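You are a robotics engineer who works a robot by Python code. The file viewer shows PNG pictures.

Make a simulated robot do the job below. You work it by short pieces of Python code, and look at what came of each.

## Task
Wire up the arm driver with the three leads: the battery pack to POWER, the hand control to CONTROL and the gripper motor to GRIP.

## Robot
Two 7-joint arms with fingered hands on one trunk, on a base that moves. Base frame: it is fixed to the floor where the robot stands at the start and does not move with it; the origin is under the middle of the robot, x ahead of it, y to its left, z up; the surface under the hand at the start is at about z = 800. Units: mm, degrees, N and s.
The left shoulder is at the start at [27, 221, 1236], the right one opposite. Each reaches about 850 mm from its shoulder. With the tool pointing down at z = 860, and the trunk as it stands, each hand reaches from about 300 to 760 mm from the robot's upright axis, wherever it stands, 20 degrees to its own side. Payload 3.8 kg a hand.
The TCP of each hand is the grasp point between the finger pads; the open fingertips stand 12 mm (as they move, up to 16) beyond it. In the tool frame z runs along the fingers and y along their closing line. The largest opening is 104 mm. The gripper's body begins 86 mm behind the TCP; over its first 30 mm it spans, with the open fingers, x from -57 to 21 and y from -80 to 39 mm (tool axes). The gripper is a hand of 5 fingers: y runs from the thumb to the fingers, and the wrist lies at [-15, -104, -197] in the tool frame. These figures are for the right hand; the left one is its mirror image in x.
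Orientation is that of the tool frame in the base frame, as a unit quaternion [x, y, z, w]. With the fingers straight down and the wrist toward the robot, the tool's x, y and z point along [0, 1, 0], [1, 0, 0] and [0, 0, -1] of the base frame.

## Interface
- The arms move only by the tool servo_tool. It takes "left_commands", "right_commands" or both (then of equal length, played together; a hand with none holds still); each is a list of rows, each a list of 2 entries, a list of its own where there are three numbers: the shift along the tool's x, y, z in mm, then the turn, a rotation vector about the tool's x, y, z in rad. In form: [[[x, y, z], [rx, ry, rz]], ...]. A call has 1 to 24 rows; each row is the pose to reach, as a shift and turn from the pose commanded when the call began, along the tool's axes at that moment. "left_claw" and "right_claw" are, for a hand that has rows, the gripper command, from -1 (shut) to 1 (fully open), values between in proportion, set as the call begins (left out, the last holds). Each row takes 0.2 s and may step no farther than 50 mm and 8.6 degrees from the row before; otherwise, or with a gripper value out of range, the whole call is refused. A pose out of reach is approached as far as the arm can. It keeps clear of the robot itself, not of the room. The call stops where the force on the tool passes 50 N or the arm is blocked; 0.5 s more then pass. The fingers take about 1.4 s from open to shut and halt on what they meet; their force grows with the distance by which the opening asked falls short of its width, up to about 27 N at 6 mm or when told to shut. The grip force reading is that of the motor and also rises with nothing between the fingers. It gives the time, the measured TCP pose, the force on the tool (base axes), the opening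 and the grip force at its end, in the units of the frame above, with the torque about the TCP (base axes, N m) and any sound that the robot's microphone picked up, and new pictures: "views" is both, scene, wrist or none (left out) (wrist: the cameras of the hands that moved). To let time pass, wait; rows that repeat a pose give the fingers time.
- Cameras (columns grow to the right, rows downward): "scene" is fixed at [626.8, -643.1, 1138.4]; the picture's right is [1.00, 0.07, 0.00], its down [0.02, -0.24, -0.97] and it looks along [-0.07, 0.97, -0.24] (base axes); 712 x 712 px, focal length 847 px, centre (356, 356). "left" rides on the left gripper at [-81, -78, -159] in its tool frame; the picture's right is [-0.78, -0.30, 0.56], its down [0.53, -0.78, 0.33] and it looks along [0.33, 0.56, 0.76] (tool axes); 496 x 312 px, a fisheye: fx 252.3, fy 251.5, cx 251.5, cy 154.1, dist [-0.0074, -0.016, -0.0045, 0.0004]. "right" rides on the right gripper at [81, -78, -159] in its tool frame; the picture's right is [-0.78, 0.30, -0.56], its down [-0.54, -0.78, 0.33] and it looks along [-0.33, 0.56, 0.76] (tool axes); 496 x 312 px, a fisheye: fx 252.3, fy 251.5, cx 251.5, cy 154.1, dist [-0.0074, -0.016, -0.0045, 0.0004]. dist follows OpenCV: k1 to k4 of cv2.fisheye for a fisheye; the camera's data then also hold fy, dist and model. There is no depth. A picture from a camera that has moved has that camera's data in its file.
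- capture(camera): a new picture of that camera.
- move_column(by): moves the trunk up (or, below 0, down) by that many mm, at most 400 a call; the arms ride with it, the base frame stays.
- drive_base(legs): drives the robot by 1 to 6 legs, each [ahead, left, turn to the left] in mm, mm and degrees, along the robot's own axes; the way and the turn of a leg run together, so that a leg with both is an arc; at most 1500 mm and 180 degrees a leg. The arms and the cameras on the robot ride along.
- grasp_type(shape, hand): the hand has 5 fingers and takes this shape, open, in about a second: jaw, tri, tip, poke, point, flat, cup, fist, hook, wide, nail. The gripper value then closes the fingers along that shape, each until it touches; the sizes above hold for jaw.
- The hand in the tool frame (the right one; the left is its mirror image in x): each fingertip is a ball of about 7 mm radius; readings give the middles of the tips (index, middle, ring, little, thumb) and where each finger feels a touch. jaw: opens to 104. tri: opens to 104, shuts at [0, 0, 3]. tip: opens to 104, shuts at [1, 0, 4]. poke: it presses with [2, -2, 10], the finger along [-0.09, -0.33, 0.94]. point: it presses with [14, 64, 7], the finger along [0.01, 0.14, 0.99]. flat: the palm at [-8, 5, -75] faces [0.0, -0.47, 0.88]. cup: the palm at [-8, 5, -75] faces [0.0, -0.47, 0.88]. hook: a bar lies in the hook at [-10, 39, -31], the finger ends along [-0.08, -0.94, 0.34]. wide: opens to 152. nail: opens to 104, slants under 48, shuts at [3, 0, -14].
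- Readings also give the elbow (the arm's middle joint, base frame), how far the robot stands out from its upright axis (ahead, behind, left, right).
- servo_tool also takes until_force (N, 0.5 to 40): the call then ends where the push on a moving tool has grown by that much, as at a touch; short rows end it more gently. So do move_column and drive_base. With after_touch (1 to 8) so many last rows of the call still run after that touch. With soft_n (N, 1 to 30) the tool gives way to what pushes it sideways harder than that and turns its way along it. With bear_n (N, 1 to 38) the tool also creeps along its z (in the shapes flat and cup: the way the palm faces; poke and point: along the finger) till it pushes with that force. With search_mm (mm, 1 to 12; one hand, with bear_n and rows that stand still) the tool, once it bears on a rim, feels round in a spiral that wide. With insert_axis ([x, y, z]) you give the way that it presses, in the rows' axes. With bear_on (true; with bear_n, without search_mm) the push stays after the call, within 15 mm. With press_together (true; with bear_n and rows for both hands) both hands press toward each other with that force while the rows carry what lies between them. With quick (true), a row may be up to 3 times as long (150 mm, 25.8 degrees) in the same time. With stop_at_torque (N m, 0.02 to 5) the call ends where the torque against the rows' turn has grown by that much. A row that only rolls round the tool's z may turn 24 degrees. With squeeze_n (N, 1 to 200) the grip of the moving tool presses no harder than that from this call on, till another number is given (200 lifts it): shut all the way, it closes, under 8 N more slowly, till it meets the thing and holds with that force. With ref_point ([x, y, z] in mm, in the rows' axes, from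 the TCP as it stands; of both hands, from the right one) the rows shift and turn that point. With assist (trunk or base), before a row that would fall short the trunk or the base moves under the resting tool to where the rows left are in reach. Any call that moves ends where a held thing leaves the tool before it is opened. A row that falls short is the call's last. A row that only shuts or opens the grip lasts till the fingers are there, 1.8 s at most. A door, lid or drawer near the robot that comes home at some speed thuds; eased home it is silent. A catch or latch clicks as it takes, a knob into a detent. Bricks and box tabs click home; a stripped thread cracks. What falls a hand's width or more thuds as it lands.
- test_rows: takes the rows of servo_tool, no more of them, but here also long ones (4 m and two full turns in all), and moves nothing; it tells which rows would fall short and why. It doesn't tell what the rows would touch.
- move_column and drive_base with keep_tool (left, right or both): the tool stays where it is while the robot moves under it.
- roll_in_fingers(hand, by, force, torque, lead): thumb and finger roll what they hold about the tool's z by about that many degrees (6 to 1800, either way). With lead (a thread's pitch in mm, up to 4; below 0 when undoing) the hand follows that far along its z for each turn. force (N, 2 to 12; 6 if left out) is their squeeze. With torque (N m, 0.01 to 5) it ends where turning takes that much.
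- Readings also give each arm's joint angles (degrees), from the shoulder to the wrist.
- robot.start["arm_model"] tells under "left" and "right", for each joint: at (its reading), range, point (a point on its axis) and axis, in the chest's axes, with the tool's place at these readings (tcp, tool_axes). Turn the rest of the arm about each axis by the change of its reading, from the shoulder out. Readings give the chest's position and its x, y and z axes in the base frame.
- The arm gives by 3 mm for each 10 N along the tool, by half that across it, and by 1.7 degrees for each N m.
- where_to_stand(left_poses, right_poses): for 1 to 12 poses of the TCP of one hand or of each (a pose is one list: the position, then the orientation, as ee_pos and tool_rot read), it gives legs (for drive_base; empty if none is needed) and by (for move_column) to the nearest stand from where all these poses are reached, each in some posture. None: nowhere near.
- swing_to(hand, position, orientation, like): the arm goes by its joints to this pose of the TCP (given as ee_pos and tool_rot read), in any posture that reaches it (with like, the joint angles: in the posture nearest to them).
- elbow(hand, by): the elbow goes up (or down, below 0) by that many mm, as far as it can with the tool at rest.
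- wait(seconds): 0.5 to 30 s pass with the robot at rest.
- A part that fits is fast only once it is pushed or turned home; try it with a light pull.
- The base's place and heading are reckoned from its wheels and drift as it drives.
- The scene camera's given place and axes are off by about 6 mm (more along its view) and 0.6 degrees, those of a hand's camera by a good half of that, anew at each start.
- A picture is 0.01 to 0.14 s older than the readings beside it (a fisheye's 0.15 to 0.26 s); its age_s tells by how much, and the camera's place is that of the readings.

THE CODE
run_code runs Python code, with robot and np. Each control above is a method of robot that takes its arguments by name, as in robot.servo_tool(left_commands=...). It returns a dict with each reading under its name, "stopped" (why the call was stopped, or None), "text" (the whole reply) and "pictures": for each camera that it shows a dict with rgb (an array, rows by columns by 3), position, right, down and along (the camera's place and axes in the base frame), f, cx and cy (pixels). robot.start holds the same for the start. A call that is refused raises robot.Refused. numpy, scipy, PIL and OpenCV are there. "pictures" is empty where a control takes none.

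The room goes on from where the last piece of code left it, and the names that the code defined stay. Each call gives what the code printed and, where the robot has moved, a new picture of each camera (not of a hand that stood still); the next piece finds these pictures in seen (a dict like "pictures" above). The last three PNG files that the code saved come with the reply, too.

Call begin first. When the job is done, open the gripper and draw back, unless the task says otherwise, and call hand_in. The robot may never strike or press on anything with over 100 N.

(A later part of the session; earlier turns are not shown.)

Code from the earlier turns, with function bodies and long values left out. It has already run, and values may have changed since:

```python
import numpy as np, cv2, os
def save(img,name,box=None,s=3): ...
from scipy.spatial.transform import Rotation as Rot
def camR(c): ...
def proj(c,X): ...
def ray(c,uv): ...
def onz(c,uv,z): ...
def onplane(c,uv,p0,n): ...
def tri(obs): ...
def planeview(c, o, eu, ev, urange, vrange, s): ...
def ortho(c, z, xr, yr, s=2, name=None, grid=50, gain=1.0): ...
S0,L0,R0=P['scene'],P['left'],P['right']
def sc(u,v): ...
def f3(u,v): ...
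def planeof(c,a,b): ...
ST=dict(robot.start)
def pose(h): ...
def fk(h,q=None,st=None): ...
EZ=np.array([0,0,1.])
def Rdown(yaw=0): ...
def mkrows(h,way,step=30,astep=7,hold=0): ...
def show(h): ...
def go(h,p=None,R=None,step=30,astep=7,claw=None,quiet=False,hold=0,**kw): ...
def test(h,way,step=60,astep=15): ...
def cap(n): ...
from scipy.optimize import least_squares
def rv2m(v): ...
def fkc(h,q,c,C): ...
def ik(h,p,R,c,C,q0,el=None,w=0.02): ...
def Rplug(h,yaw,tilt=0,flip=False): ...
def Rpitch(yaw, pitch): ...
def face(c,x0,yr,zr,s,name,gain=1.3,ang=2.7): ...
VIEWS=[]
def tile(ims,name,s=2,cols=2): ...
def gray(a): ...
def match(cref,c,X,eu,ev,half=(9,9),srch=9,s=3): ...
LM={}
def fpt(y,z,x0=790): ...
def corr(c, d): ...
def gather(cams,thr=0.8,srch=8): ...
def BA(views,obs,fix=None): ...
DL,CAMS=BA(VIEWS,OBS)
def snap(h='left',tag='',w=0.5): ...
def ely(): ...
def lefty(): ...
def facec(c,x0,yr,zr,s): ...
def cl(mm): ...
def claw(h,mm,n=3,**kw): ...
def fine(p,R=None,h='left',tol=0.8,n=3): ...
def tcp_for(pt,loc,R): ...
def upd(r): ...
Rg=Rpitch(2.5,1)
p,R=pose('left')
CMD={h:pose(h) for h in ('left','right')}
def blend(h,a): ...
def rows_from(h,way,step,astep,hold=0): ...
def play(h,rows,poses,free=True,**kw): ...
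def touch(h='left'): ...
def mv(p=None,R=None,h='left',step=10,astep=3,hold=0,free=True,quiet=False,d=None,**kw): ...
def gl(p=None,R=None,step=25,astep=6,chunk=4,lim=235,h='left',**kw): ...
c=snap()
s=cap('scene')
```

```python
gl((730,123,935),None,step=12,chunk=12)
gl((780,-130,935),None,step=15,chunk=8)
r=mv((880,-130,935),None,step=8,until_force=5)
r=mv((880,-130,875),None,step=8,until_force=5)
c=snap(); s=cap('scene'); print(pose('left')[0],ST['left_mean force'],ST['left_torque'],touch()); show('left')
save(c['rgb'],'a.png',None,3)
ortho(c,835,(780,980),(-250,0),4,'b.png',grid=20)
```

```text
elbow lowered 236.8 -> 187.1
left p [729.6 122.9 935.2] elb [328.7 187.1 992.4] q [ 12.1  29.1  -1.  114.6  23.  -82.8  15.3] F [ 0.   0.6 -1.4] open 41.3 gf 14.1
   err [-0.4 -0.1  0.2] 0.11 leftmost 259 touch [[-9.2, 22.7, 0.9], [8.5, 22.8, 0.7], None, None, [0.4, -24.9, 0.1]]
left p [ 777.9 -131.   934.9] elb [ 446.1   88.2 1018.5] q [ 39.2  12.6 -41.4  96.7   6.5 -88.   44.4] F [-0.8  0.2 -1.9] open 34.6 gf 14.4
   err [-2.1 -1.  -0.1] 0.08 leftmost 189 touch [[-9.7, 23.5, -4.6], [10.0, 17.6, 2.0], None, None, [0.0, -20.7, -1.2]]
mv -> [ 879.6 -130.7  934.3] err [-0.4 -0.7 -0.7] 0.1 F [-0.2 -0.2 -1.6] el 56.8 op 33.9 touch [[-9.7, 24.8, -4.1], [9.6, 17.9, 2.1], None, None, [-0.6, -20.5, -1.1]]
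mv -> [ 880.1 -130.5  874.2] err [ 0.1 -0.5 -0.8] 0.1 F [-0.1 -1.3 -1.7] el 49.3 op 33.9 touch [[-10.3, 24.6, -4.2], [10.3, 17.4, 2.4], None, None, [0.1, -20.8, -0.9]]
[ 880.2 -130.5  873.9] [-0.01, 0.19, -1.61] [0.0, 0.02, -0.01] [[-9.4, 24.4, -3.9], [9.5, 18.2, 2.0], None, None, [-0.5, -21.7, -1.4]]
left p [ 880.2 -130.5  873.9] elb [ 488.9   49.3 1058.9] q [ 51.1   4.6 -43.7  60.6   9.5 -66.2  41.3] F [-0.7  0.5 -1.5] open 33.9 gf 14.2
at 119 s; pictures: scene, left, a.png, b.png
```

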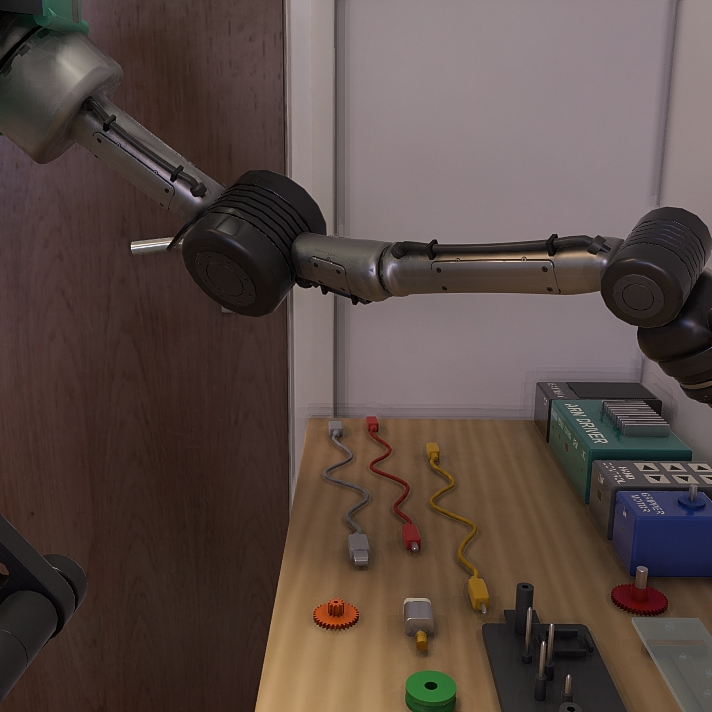

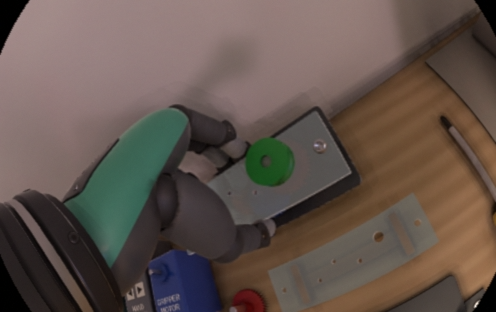

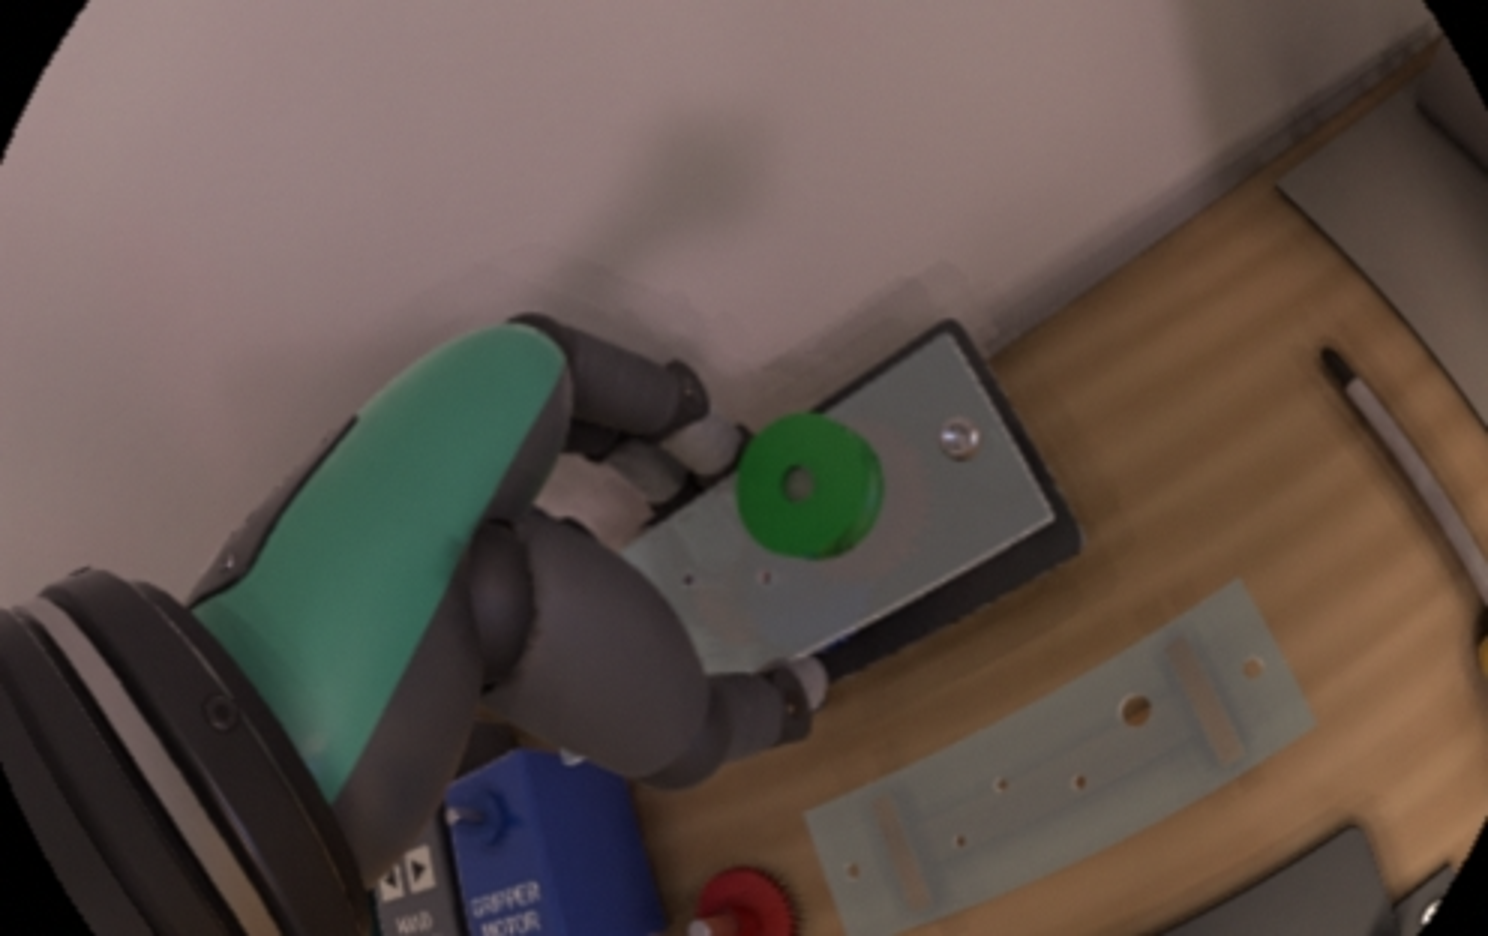

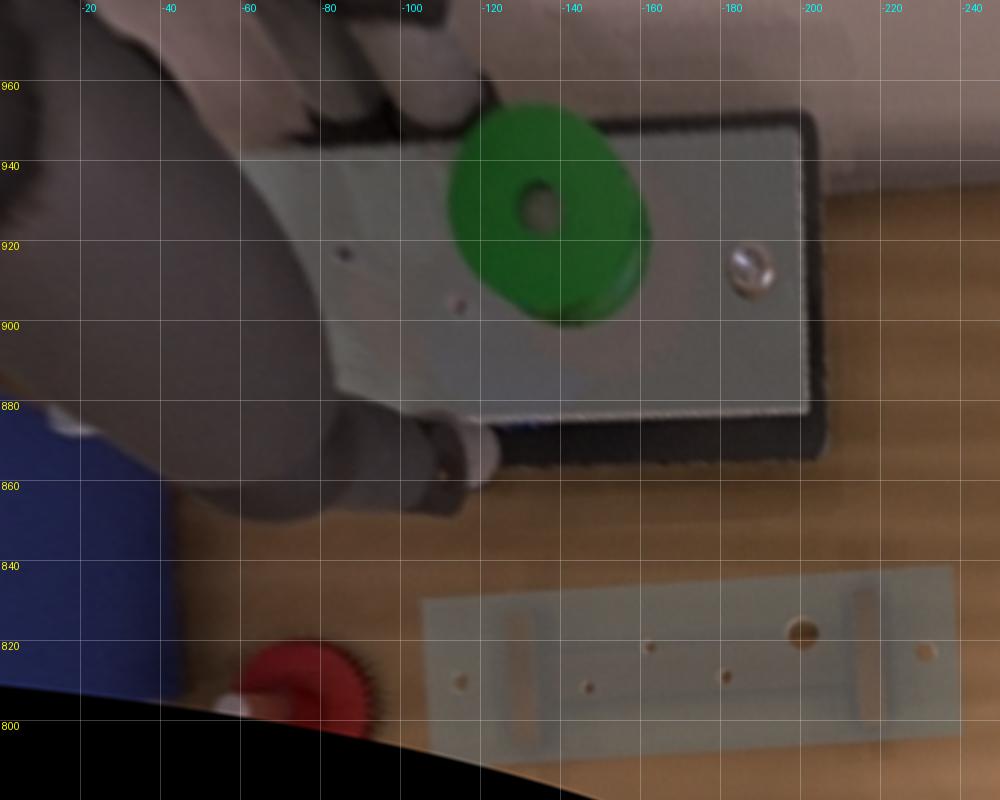

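```python
def p3(u,v): return (u/3-1/3,v/3-1/3)
# model points from the first, calibrated top view
def o7(x,y,z): return onz(CAMS[6],proj(CAMS[6],[x,y,850.]),z)
GM=np.array([o7(772,52.3,844),o7(725,48.8,844),o7(741.6,114,844),o7(749.5,134,844),o7(748.3,58.5,847),o7(754,93,858),[719,47,808],[795,51,808]])
print(GM)
uv=[p3(950,332),p3(1054,517),p3(766,577),p3(688,579),p3(959,437),p3(797,483),p3(1084,545),p3(952,315)]
c0g=np.array([744.3,124,844.])
def f(x):
    X=Rot.from_rotvec(x[3:]).apply(GM-c0g)+x[:3]
    return (proj(c,X)-np.array(uv)).ravel()
s=least_squares(f,[880,-130,875,0,0,0]); print(s.x[:3],np.degrees(s.x[3:]),s.fun.reshape(-1,2).round(1).tolist())
base=np.array([[719,47,802],[795,51,802],[710.5,196,802],[786.5,200.5,802]])
print(Rot.from_rotvec(s.x[3:]).apply(base-c0g)+s.x[:3])
```

```text
[[772.8  51.3 844. ]
 [724.6  47.7 844. ]
 [741.6 114.7 844. ]
 [749.7 135.2 844. ]
 [748.4  58.1 847. ]
 [753.5  92.8 858. ]
 [719.   47.  808. ]
 [795.   51.  808. ]]
[ 883.5 -129.4  880.7] [ -0.3 -11.4  -2. ] [[-1.5, 0.6], [0.2, -0.3], [-0.1, -0.5], [0.7, -0.3], [1.0, 0.0], [0.1, -0.4], [0.4, 1.8], [-0.9, -0.9]]
[[ 864.3 -205.9  834.7]
 [ 938.9 -204.5  849.7]
 [ 861.3  -56.7  832.8]
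 [ 935.9  -54.8  847.8]]
at 119 s; pictures: none, as the robot has not moved
```

```python
Rg=Rot.from_euler('z',1.5,degrees=True)*Rot.from_euler('y',10,degrees=True)*CMD['left'][1]
r=mv((880,-130,862),Rg,step=3,astep=1.5,until_force=4)
r=mv((880,-130,830),Rg,step=2,until_force=2.5)
c=snap(); print(pose('left')[0],ST['left_mean force'],ST['left_torque'],touch(),ST['left_opening']); show('left')
save(c['rgb'],'a.png',None,3)
ortho(c,808,(780,980),(-250,0),4,'b.png',grid=20)
```

```text
mv -> [ 879.  -130.2  861.6] err [-1.  -0.2 -0.4] 0.2 F [-0.2  0.3 -1.4] el 20.0 op 33.8 touch [[-9.9, 24.6, -3.5], [10.3, 17.1, 2.5], None, None, [0.4, -20.2, -1.1]]
STOPPED: stopped in row 16 (left hand): the force on the tool changed by as much as was asked; the commanded pose now lies on the row's line, as far along as the tool got
mv -> [ 878.5 -130.4  833.4] err [-1.5 -0.4  3.4] 0.4 F [ 0.1 -0.1 -0.7] el 18.9 op 34.3 touch [[-9.1, 23.8, -3.6], [11.3, 17.2, 3.4], None, None, [0.0, -20.0, -2.0]]
[ 878.5 -130.2  833.5] [0.19, -0.04, -0.97] [0.03, -0.04, 0.0] [[-9.6, 23.6, -4.1], [10.2, 17.4, 3.4], None, None, [0.2, -20.9, -1.9]] 34.3
left p [ 878.5 -130.2  833.5] elb [ 509.6   18.9 1089.8] q [ 58.6  -2.1 -44.7  39.   17.3 -63.2  37. ] F [ 0.9  0.1 -1.2] open 34.3 gf 14.1
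at 125 s; pictures: scene, left, a.png, b.png
```

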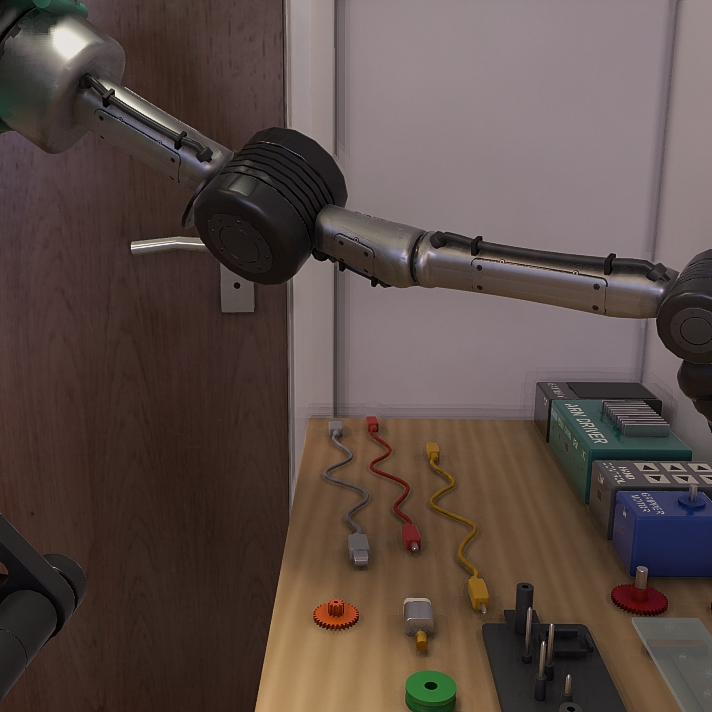

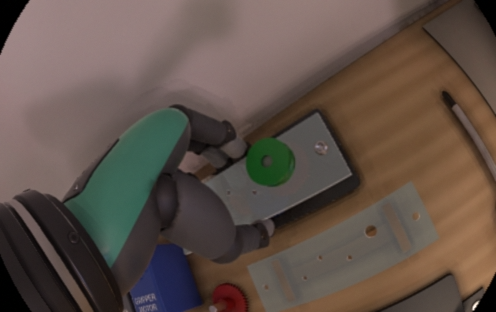

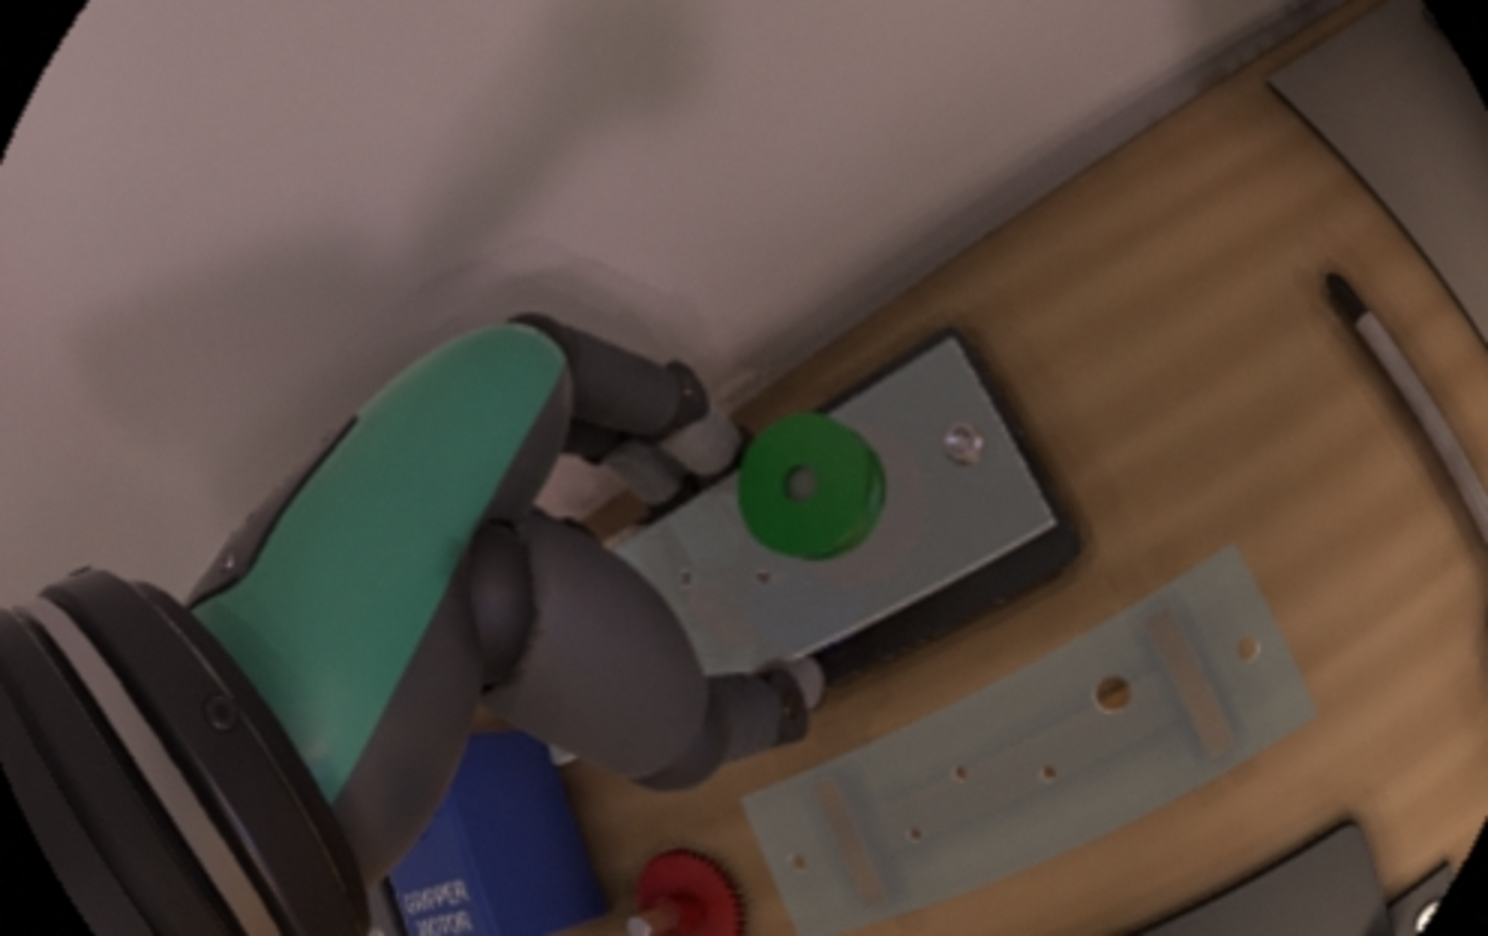

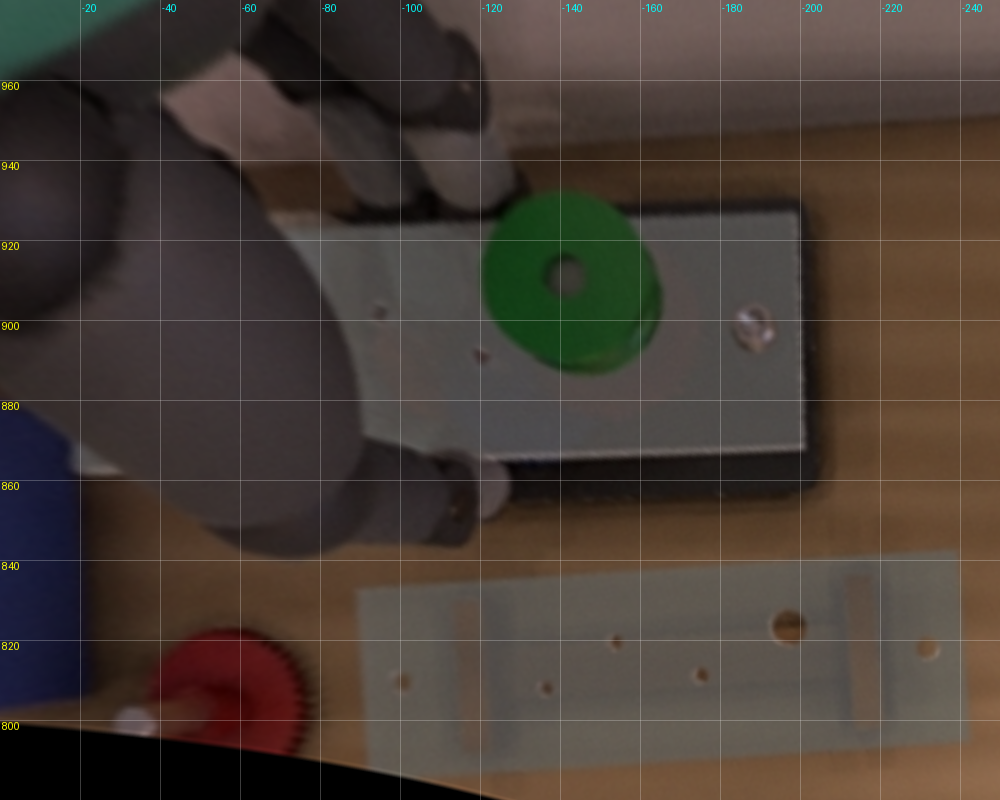

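```python
mv(d=(0,0,-0.7),hold=1)
claw('left',44); claw('left',57)
c=snap(); print(ST['left_mean force'],touch())
im1=ortho(c,844,(820,960),(-230,-30),4,None,grid=10)
r=mv((881,-130,838),Rpitch(3,0),step=2,astep=2,until_force=3)
c=snap(); im2=ortho(c,844,(820,960),(-230,-30),4,None,grid=10)
p,R=pose('left'); print(p+R.apply(np.array(ST['left_fingertips'])))
tile([im1,im2],'a.png',1,2)
```

```text
mv -> [ 878.7 -130.1  833.3] err [0.2 0.3 0.6] 0.4 F [-0.5  0.6 -0.3] el 18.0 op 34.3 touch [[-9.7, 24.8, -2.8], [10.3, 17.6, 2.9], None, None, [-0.5, -21.1, -2.3]]
claw 44 open 42.6 gf 0.0 tips [[-8.3, 29.0, 4.6], [9.0, 24.9, 3.2], [25.0, -5.8, -65.0], [36.6, -4.6, -70.6], [1.3, -28.1, 2.0]] [('left_touch', [None, [10.1, 24.3, 10.8], None, None, None])]
claw 57 open 57.7 gf 0.1 tips [[-9.7, 36.6, 4.0], [9.5, 36.0, 3.8], [24.4, -7.2, -55.0], [35.8, -7.9, -62.1], [-0.3, -37.0, 3.6]] []
[0.23, 0.04, 0.22] None
mv -> [ 882.1 -129.9  839.4] err [1.1 0.1 1.4] 0.1 F [-0.4  0.   0.2] el 47.3 op 57.7 touch None
[[ 919.  -137.7  835.2]
 [ 916.7 -119.2  835. ]
 [ 873.6 -106.   894.3]
 [ 872.4  -94.6  901.5]
 [ 845.1 -132.1  835.8]]
at 132 s; pictures: scene, left, a.png
```

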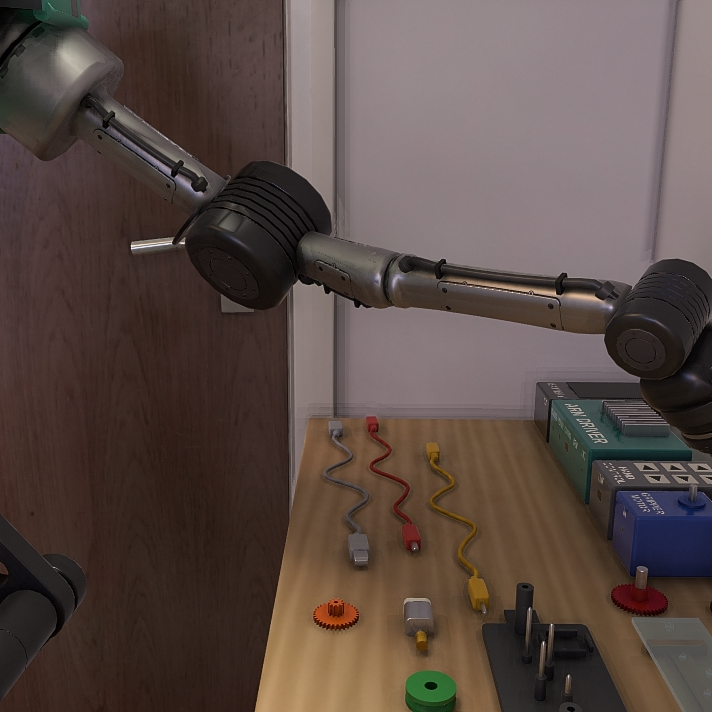

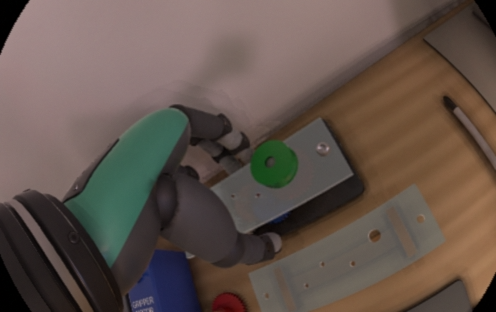

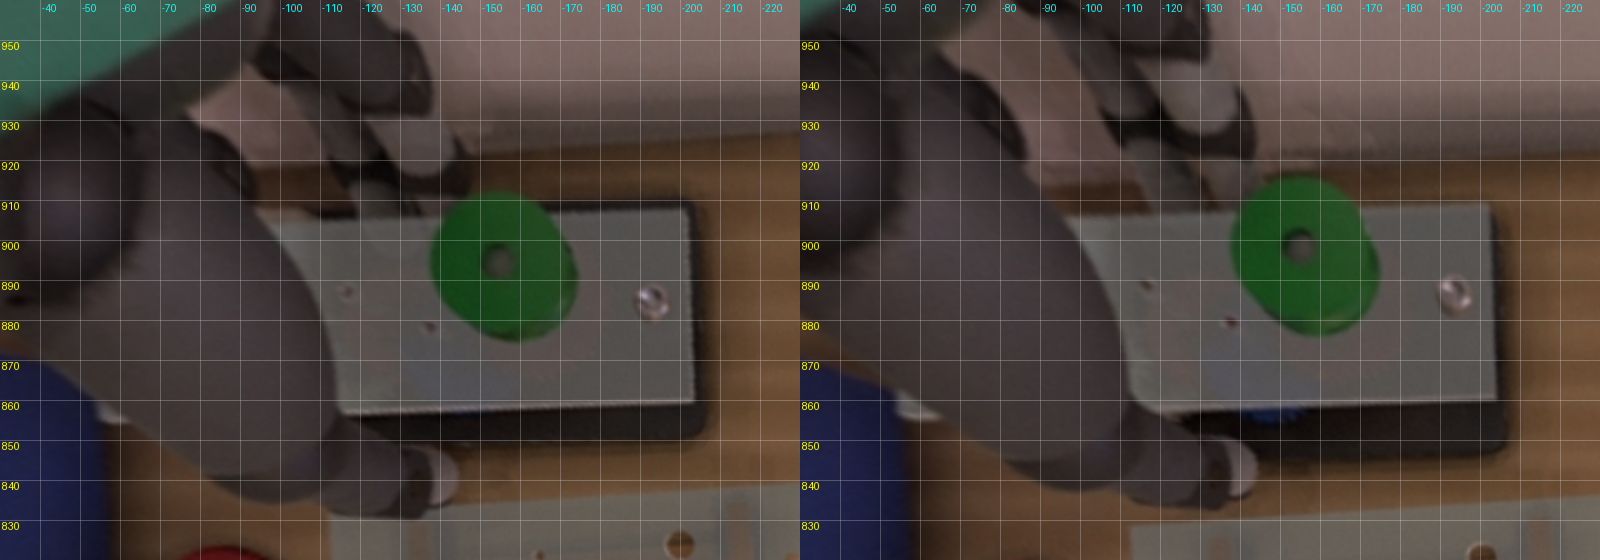

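```python
r=mv((882,-130,890),None,step=4,until_force=3)
gl((800,-90,950),None)
c=snap(); ortho(c,844,(820,960),(-230,-30),4,'c.png',grid=10); GPARK=c
upd(robot.grasp_type(shape='tip',hand='left'))
claw('left',None,squeeze_n=200)
SV=[]
gl((740,90,900),Rpitch(0,20))
gl((760,80,865),Rpitch(0,30)); SV.append(snap())
gl((760,160,865),Rpitch(0,30)); SV.append(snap())
gl((755,230,865),Rpitch(0,30)); SV.append(snap())
gl((755,295,865),Rpitch(5,30)); SV.append(snap())
tile([c['rgb'] for c in SV],'a.png',1.6)
```

```text
mv -> [ 883.1 -129.8  891.6] err [1.1 0.2 1.6] 0.1 F [0.4 1.1 0.1] el 56.0 op 57.7 touch None
left p [800.8 -88.2 950.6] elb [ 460.2  133.8 1045.5] q [ 45.9  20.9 -43.8  94.7  17.8 -85.7  45. ] F [1.1 0.6 0.9] open 57.7 gf 0.0
   err [0.8 1.8 0.6] 0.03 leftmost 208 touch None
claw None open 0.0 gf 26.7 tips [[-3.2, 1.5, 3.5], [9.0, -3.8, -49.5], [25.9, -6.8, -57.7], [36.1, -8.0, -64.9], [2.1, -5.2, 2.0]] []
   elbow lowered 285.5 -> 260.3
left p [741.3  89.5 901.1] elb [ 286.4  260.3 1037. ] q [  3.1  48.8 -18.1 117.4   9.8 -49.   44.3] F [-0.1  0.7  0. ] open 0.0 gf 26.7
   err [ 1.3 -0.5  1.1] 0.24 leftmost 341 touch None
left p [761.8  79.5 865.3] elb [ 266.5  219.5 1004.8] q [ -1.1  38.  -17.5 109.4 -10.  -34.4  49.1] F [-0.1 -0.1  0. ] open 0.0 gf 26.9
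   err [ 1.8 -0.5  0.3] 0.28 leftmost 297 touch None
   elbow lowered 259.9 -> 226.3
left p [760.4 160.2 866.5] elb [ 245.6  226.3 1000.8] q [ -7.   37.7  -3.  105.6  11.  -26.   27.5] F [-1.  -0.1  0.6] open 0.0 gf 27.3
   err [0.4 0.2 1.5] 0.22 leftmost 296 touch None
   elbow lowered 269.2 -> 230.3
left p [757.  231.5 865.8] elb [ 237.7  230.3 1007.1] q [ -9.   37.9   7.   99.2  38.1 -22.2   0.2] F [0.1 0.4 1.1] open 0.0 gf 27.1
   err [2.  1.5 0.8] 0.28 leftmost 294 touch None
   elbow lowered 246.2 -> 189.3
left p [754.3 295.3 863.9] elb [255.  189.3 983.5] q [ -4.3  27.4  19.5  93.   49.2 -29.2 -22.6] F [ 0.5 -0.4  0.4] open 0.0 gf 26.9
   err [-0.7  0.3 -1.1] 0.17 leftmost 355 touch None
at 158 s; pictures: scene, left, c.png, a.png
```

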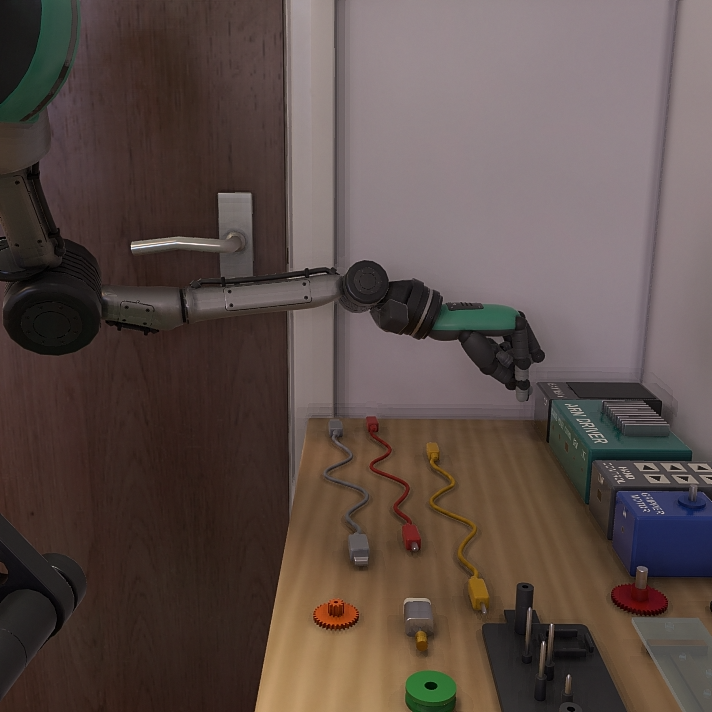

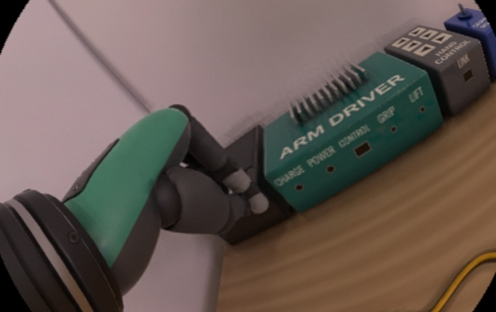

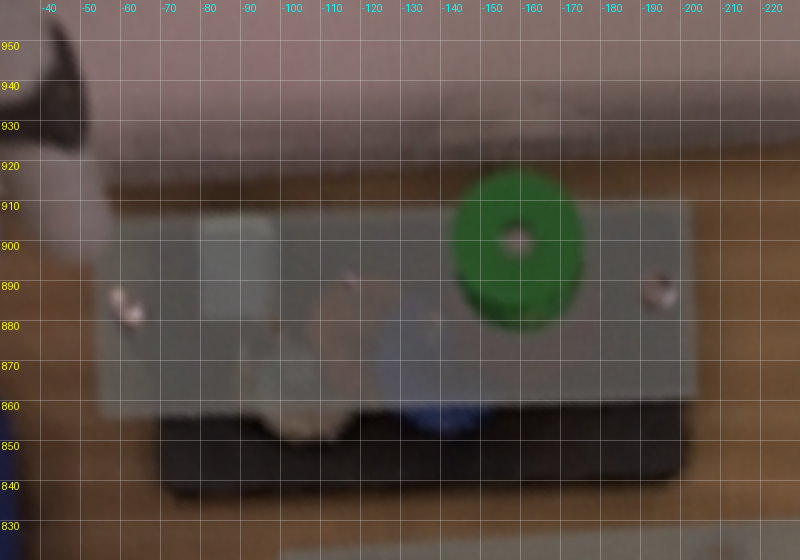

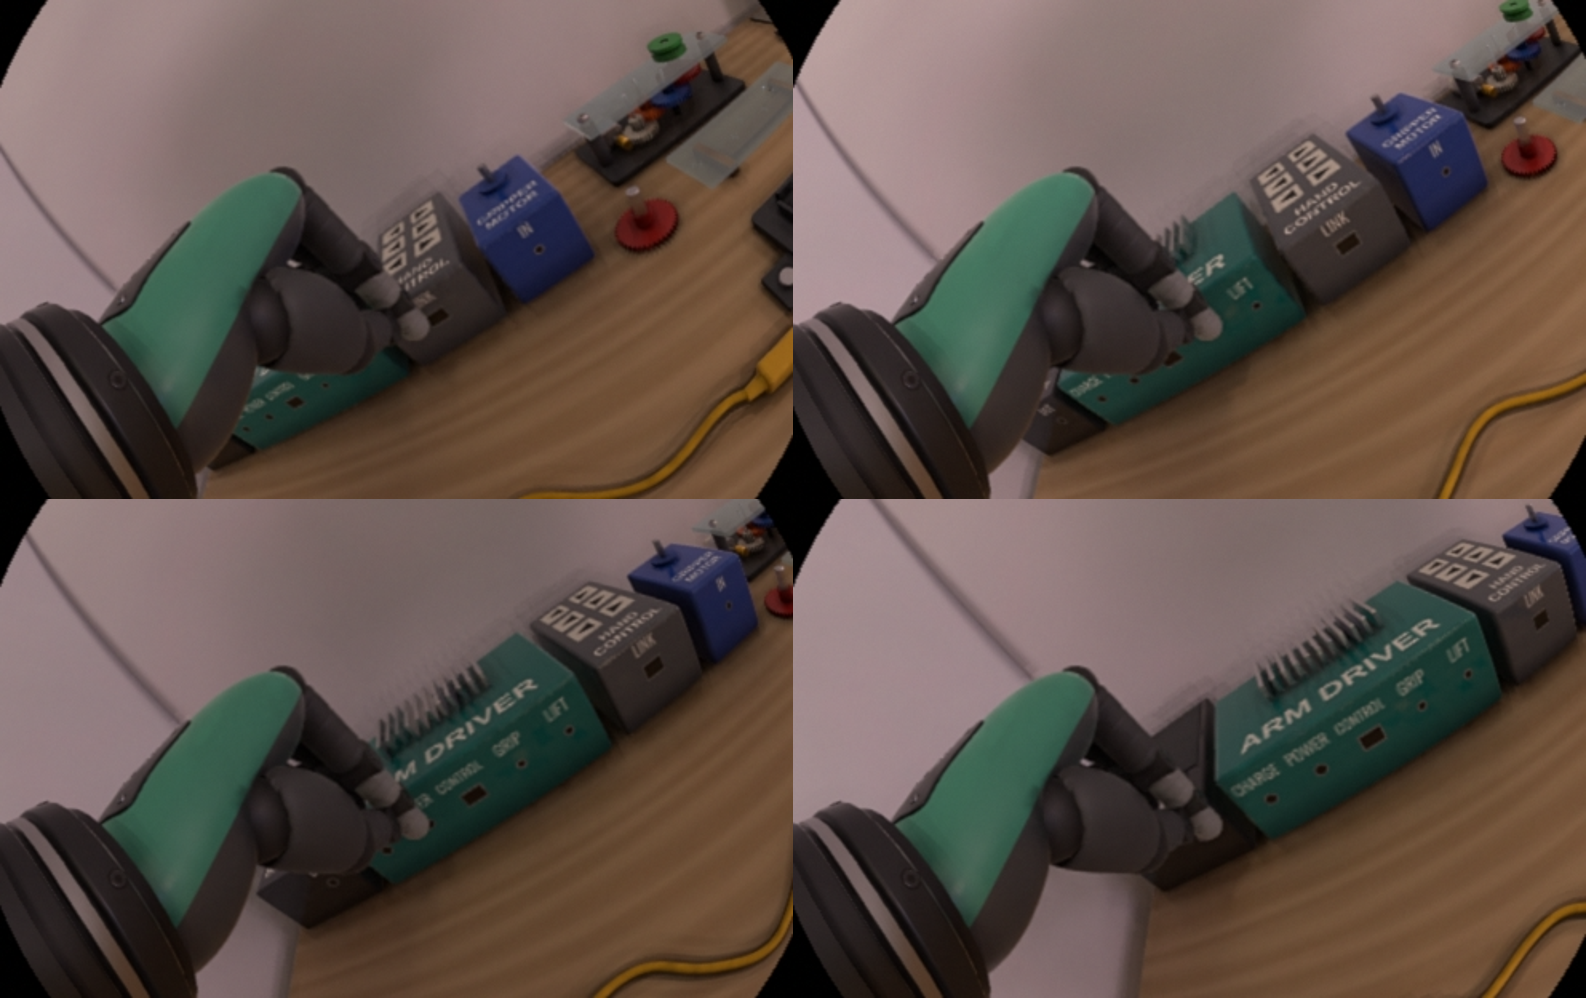

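```python
gl((740,200,900),Rpitch(10,10))
r=upd(robot.move_column(by=90,keep_tool='left')); CMD['right']=pose('right'); blend('left',0.5); show('left'); show('right'); print(ST['chest position'])
save(CAMS[8]['rgb'],'a.png',(0,0,130,130),6)
ims=[face(c,789,(-30,390),(800,865),3.6,None,gain=1.4,ang=3.3) for c in SV]
tile(ims,'b.png',1,1)
```

```text
left p [740.1 200.7 901.3] elb [298.2 148.1 965.5] q [  5.   18.7  13.3 109.4  16.5 -67.5   3.4] F [-0.1  0.2 -0.3] open 0.0 gf 27.0
   err [0.1 0.7 1.3] 0.2 leftmost 263 touch None
left p [739.9 200.3 899.4] elb [ 281.   129.8 1050.5] q [  1.8  15.2  11.2  95.1  14.4 -52.1   0.4] F [ 0.5 -0.8 -1. ] open 0.0 gf 27.9
right p [ 500.2 -600.  1018.9] elb [ 161.9 -650.1 1444.1] q [ 40.1 124.2 -81.2 135.5  43.  -14.3  52.9] F [0.6 0.3 0.1] open 0.4 gf 0.0
[205.0, -171.9, 1332.5]
at 164 s; pictures: scene, right, left, a.png, b.png
```

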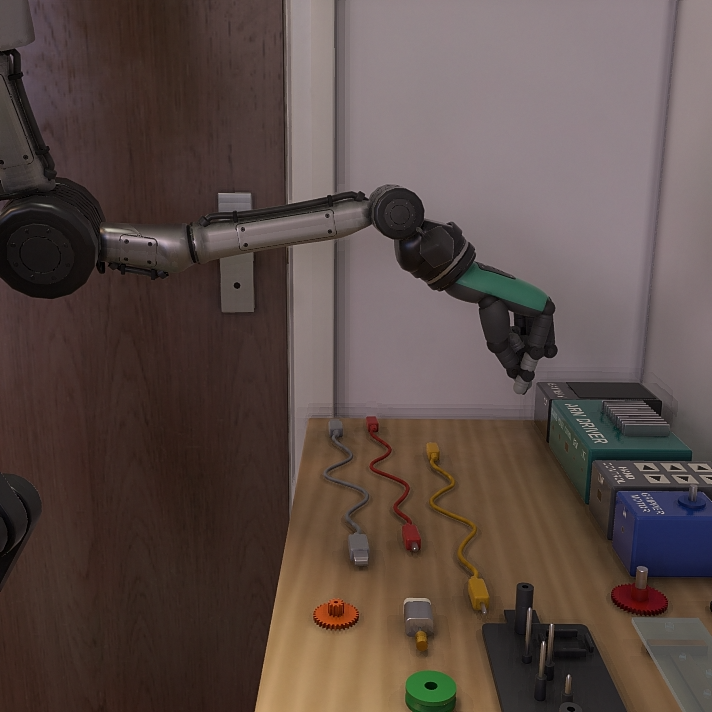

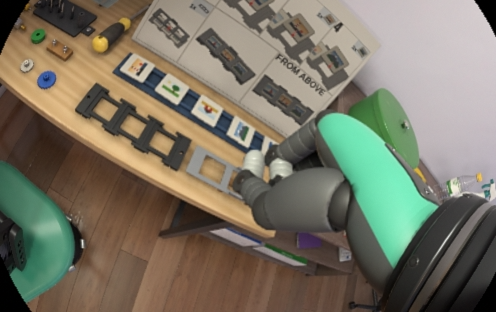

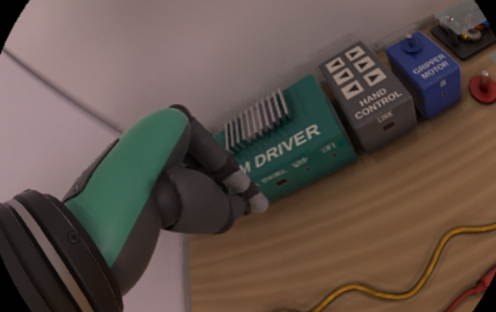

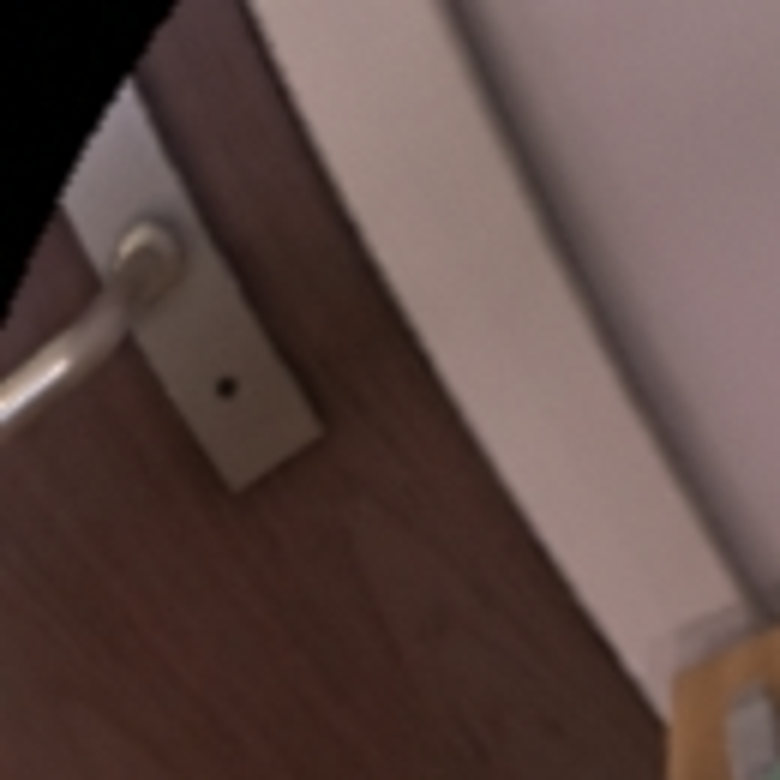

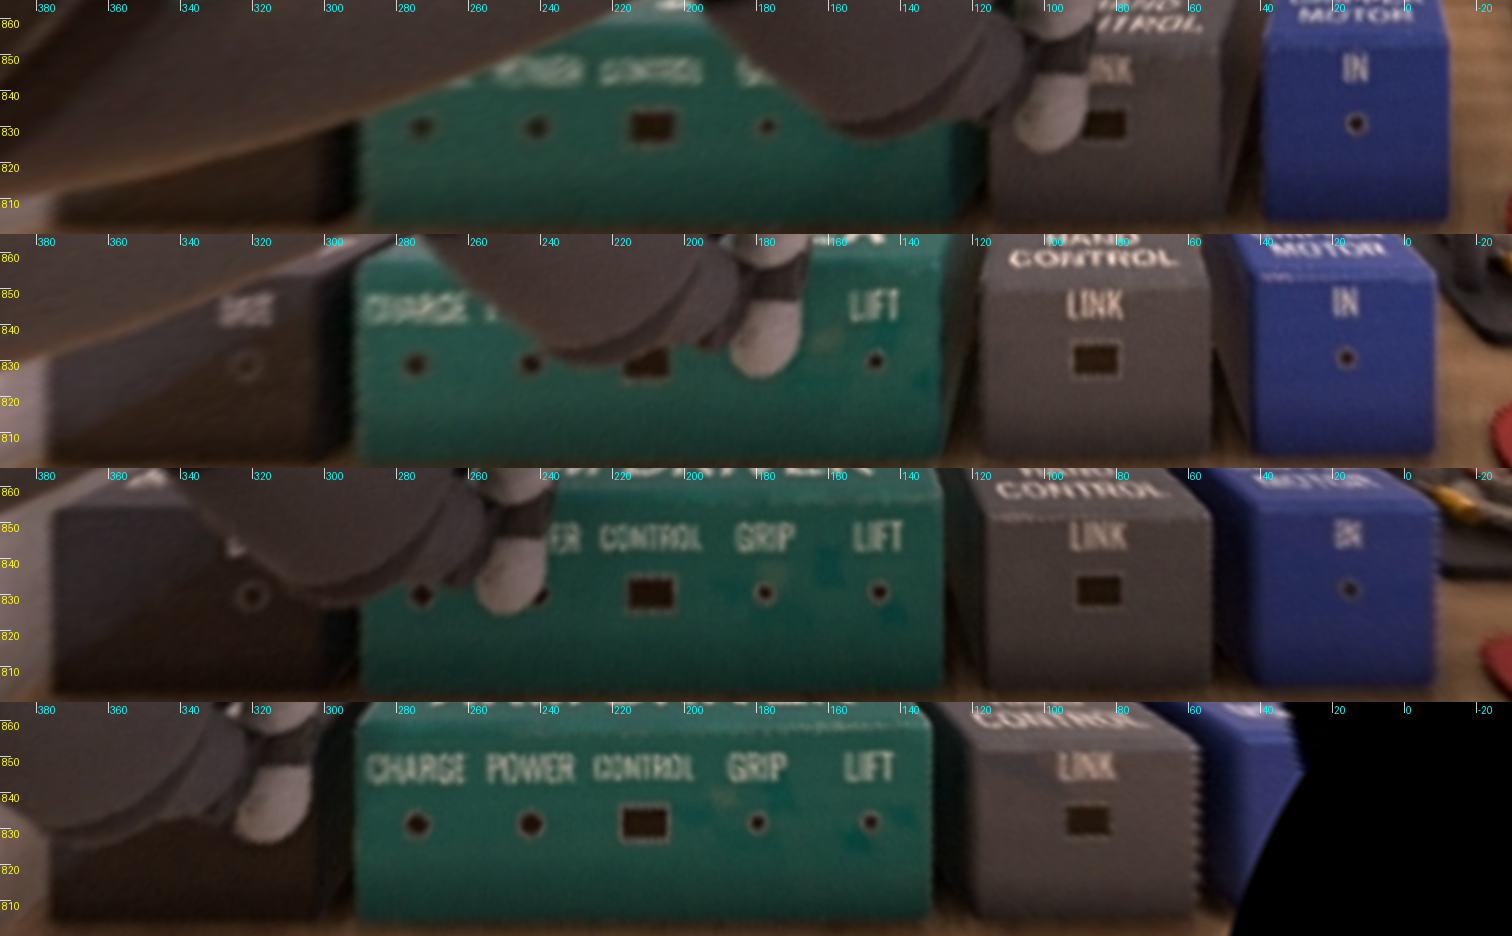

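```python
print('keyhole',tri([(CAMS[8],(226/6-.42,386/6-.42)),(S0,(237,285.5))]))
a=np.radians(3.3); FU=np.array((np.sin(a),-np.cos(a),0)); FN=np.array((np.cos(a),np.sin(a),0))
SK={n:LM[n]['X'].copy() for n in ('out','charge','power','control','lift','link','in')}; SK['grip']=(SK['control']+SK['lift'])/2
SZ=dict(out=5.6,charge=5.6,power=5.6,grip=3.8,lift=3.8,control=(12.4,8.2),link=(12.4,8.2)); SZ['in']=3.8
def findsock(c,n,srch=4,s=5):
    X=SK[n]; sz=SZ[n]
    hw=(sz[0]/2+2.4,sz[1]/2+2.4) if isinstance(sz,tuple) else (sz/2+2.4,)*2
    hw=[round(h*s)/s for h in hw]
    U,V=np.meshgrid(np.arange(-hw[0],hw[0]+1e-6,1/s),np.arange(-hw[1],hw[1]+1e-6,1/s))
    D=np.maximum(abs(U)-sz[0]/2,abs(V)-sz[1]/2) if isinstance(sz,tuple) else np.hypot(U,V)-sz/2
    T=np.where(D<0,0,np.where(D<1.0,1.3,0.8 if n!='out' else 0.3)).astype(np.float32); T=cv2.GaussianBlur(T,(0,0),0.6*s)
    I=gray(planeview(c,X,FU,(0,0,-1),(-hw[0]-srch,hw[0]+srch+1e-6),(-hw[1]-srch,hw[1]+srch+1e-6),s))
    M=cv2.matchTemplate(I,T,cv2.TM_CCOEFF_NORMED); _,mx,_,(u,v)=cv2.minMaxLoc(M)
    if not(0<u<M.shape[1]-1 and 0<v<M.shape[0]-1): return None,0,None
    du=0.5*(M[v,u-1]-M[v,u+1])/(M[v,u-1]-2*M[v,u]+M[v,u+1]); dv=0.5*(M[v-1,u]-M[v+1,u])/(M[v-1,u]-2*M[v,u]+M[v+1,u])
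    off=np.array([(u+du)/s-srch,(v+dv)/s-srch]); Y=X+FU*off[0]-EZ*off[1]; uv=proj(c,Y)
    if not(6<uv[0]<490 and 6<uv[1]<306): return None,0,None
    return uv,mx,off
RAW=list(VIEWS)+[corr(c,-DL) for c in SV]
# (undoing the mount correction this way is exact to second order)
cams=[corr(c,DL) for c in RAW]
for n in SK: LM[n]=dict(LM.get(n,{}),X=SK[n].copy())
LMall=dict(LM); LM={k:v for k,v in LMall.items() if k not in SK and k!='pul'}
OBS=gather(cams,0.88,5); LM=LMall
for n in SK:
    s=''
    for i,c in enumerate(cams):
        dv=SK[n]-c['position']
        if dv@FN/np.linalg.norm(dv)<0.42: s+='   -  '; continue
        uv,m,off=findsock(c,n); s+=' %5.2f'%m
        if m>0.8: OBS.append((n,i,uv))
    print(n.ljust(8),s)
DL,CAMS=BA(RAW,OBS)
for n in SK: SK[n]=LM[n]['X'].copy()
```

```text
keyhole (array([409.1, 383.2, 970. ]), [array([-1.5, -1.5]), array([1.2, 3.5])])
b1        0.98 0.98 0.94 0.95 0.00 0.99  ref 1.00 0.99 0.89 0.93 0.94 0.95
b2        0.98 0.99 0.98 0.94 0.00 0.99  ref 0.99 0.99 0.90 0.94 0.93 0.95
b3        0.98 0.99 0.80 0.96 0.39 0.99  ref 1.00 0.99 0.89 0.96 0.96 0.96
b4        0.98 0.99 0.98 0.97 0.39 0.99  ref 1.00 0.99 0.94 0.96 0.96 0.97
b5        0.99 0.99 0.99 0.97 0.67 0.99  ref 1.00 0.99 0.83 0.97 0.97 0.98
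b6        0.99 0.99 0.99 0.97 0.00 0.99  ref 1.00 0.99 0.96 0.98 0.97 0.98
hand      0.96 0.98 0.96 0.89 0.14 0.96  ref 0.99 0.94 0.63 0.93 0.92 0.92
arm       0.99 0.99 0.96 -0.07 0.98 0.00 0.99  ref 0.96   -  0.15 0.00 0.98
dri       0.99 0.99 0.96 0.18 0.97 0.00 0.99  ref 0.96 0.00 0.00 0.97 0.98
ver       0.99 0.99 0.97 0.23 0.17 0.34 0.99  ref 0.97 0.00 0.83 0.95 0.98
batt      0.93 0.95 0.89 0.00 0.00 0.20 0.56  ref 0.87   -    -  0.00 0.00
gm        0.00 0.99 0.99 0.96 0.86  ref 0.00 0.00 0.99 0.95 0.95 0.92 0.14
out        0.89  0.67   -    0.56  0.00   -     -     -     -    0.00  0.76  0.83  0.00
charge     0.95  0.86  0.81  0.87  0.90   -     -     -     -    0.86  0.89  0.95  0.96
power      0.96  0.88  0.83  0.41  0.87  0.00   -     -     -    0.89  0.91  0.40  0.97
control    0.94  0.94  0.92  0.00  0.93  0.00   -     -     -    0.95  0.82  0.97  0.98
lift       0.78  0.81  0.78  0.78  0.62  0.63   -     -     -    0.34  0.94  0.94  0.89
link       0.95  0.96  0.95  0.00  0.72  0.91   -     -     -    0.78  0.98  0.98  0.97
in         0.00  0.83  0.90  0.93  0.80  0.69   -     -     -    0.84  0.89  0.90  0.00
grip       0.74  0.55  0.55  0.70  0.42  0.43   -     -     -    0.91  0.00  0.89  0.94
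mount [0.5 1.8 4. ] [-0.1, 0.2, -0.1] sd [0.9 0.7 1. ] [0.13, 0.12, 0.13] rms 0.05
arm      [805.4 260.  857.9] [0.7 0.6 1.1] 8
b1       [892.5 107.1 852.3] [0.7 0.5 1.1] 12
b2       [893.4  80.  852.3] [0.7 0.5 1.1] 12
b3       [866.9 106.1 852.2] [0.7 0.5 1.1] 11
b4       [867.9  78.9 852.2] [0.7 0.5 1.1] 12
b5       [841.5 105.2 852.1] [0.6 0.4 1.1] 11
b6       [842.4  76.9 852. ] [0.6 0.5 1.1] 12
batt     [796.6 332.6 853.9] [0.9 1.  1.2] 4
charge   [785.1 273.2 830. ] [0.8 0.6 1.1] 9
control  [789.2 209.7 829.8] [0.7 0.4 1.1] 8
dri      [808.1 211.5 857.8] [0.6 0.4 1.1] 9
gm       [821.8  14.  853.7] [0.7 0.5 1.1] 8
grip     [791.4 177.7 829.8] [0.8 0.4 1.1] 3
hand     [815.1  85.7 851.7] [0.6 0.4 1.1] 11
in       [801.7  13.4 829.5] [0.7 0.5 1.2] 6
lift     [793.1 145.8 829.8] [0.7 0.4 1.1] 4
link     [797.1  84.3 829.7] [0.6 0.4 1.1] 7
out      [782.5 320.3 829.7] [1.4 1.2 1.6] 2
power    [787.2 241.5 829.8] [0.7 0.5 1.1] 7
ver      [810.  162.9 857.7] [0.6 0.4 1. ] 8
at 164 s; pictures: none, as the robot has not moved
```

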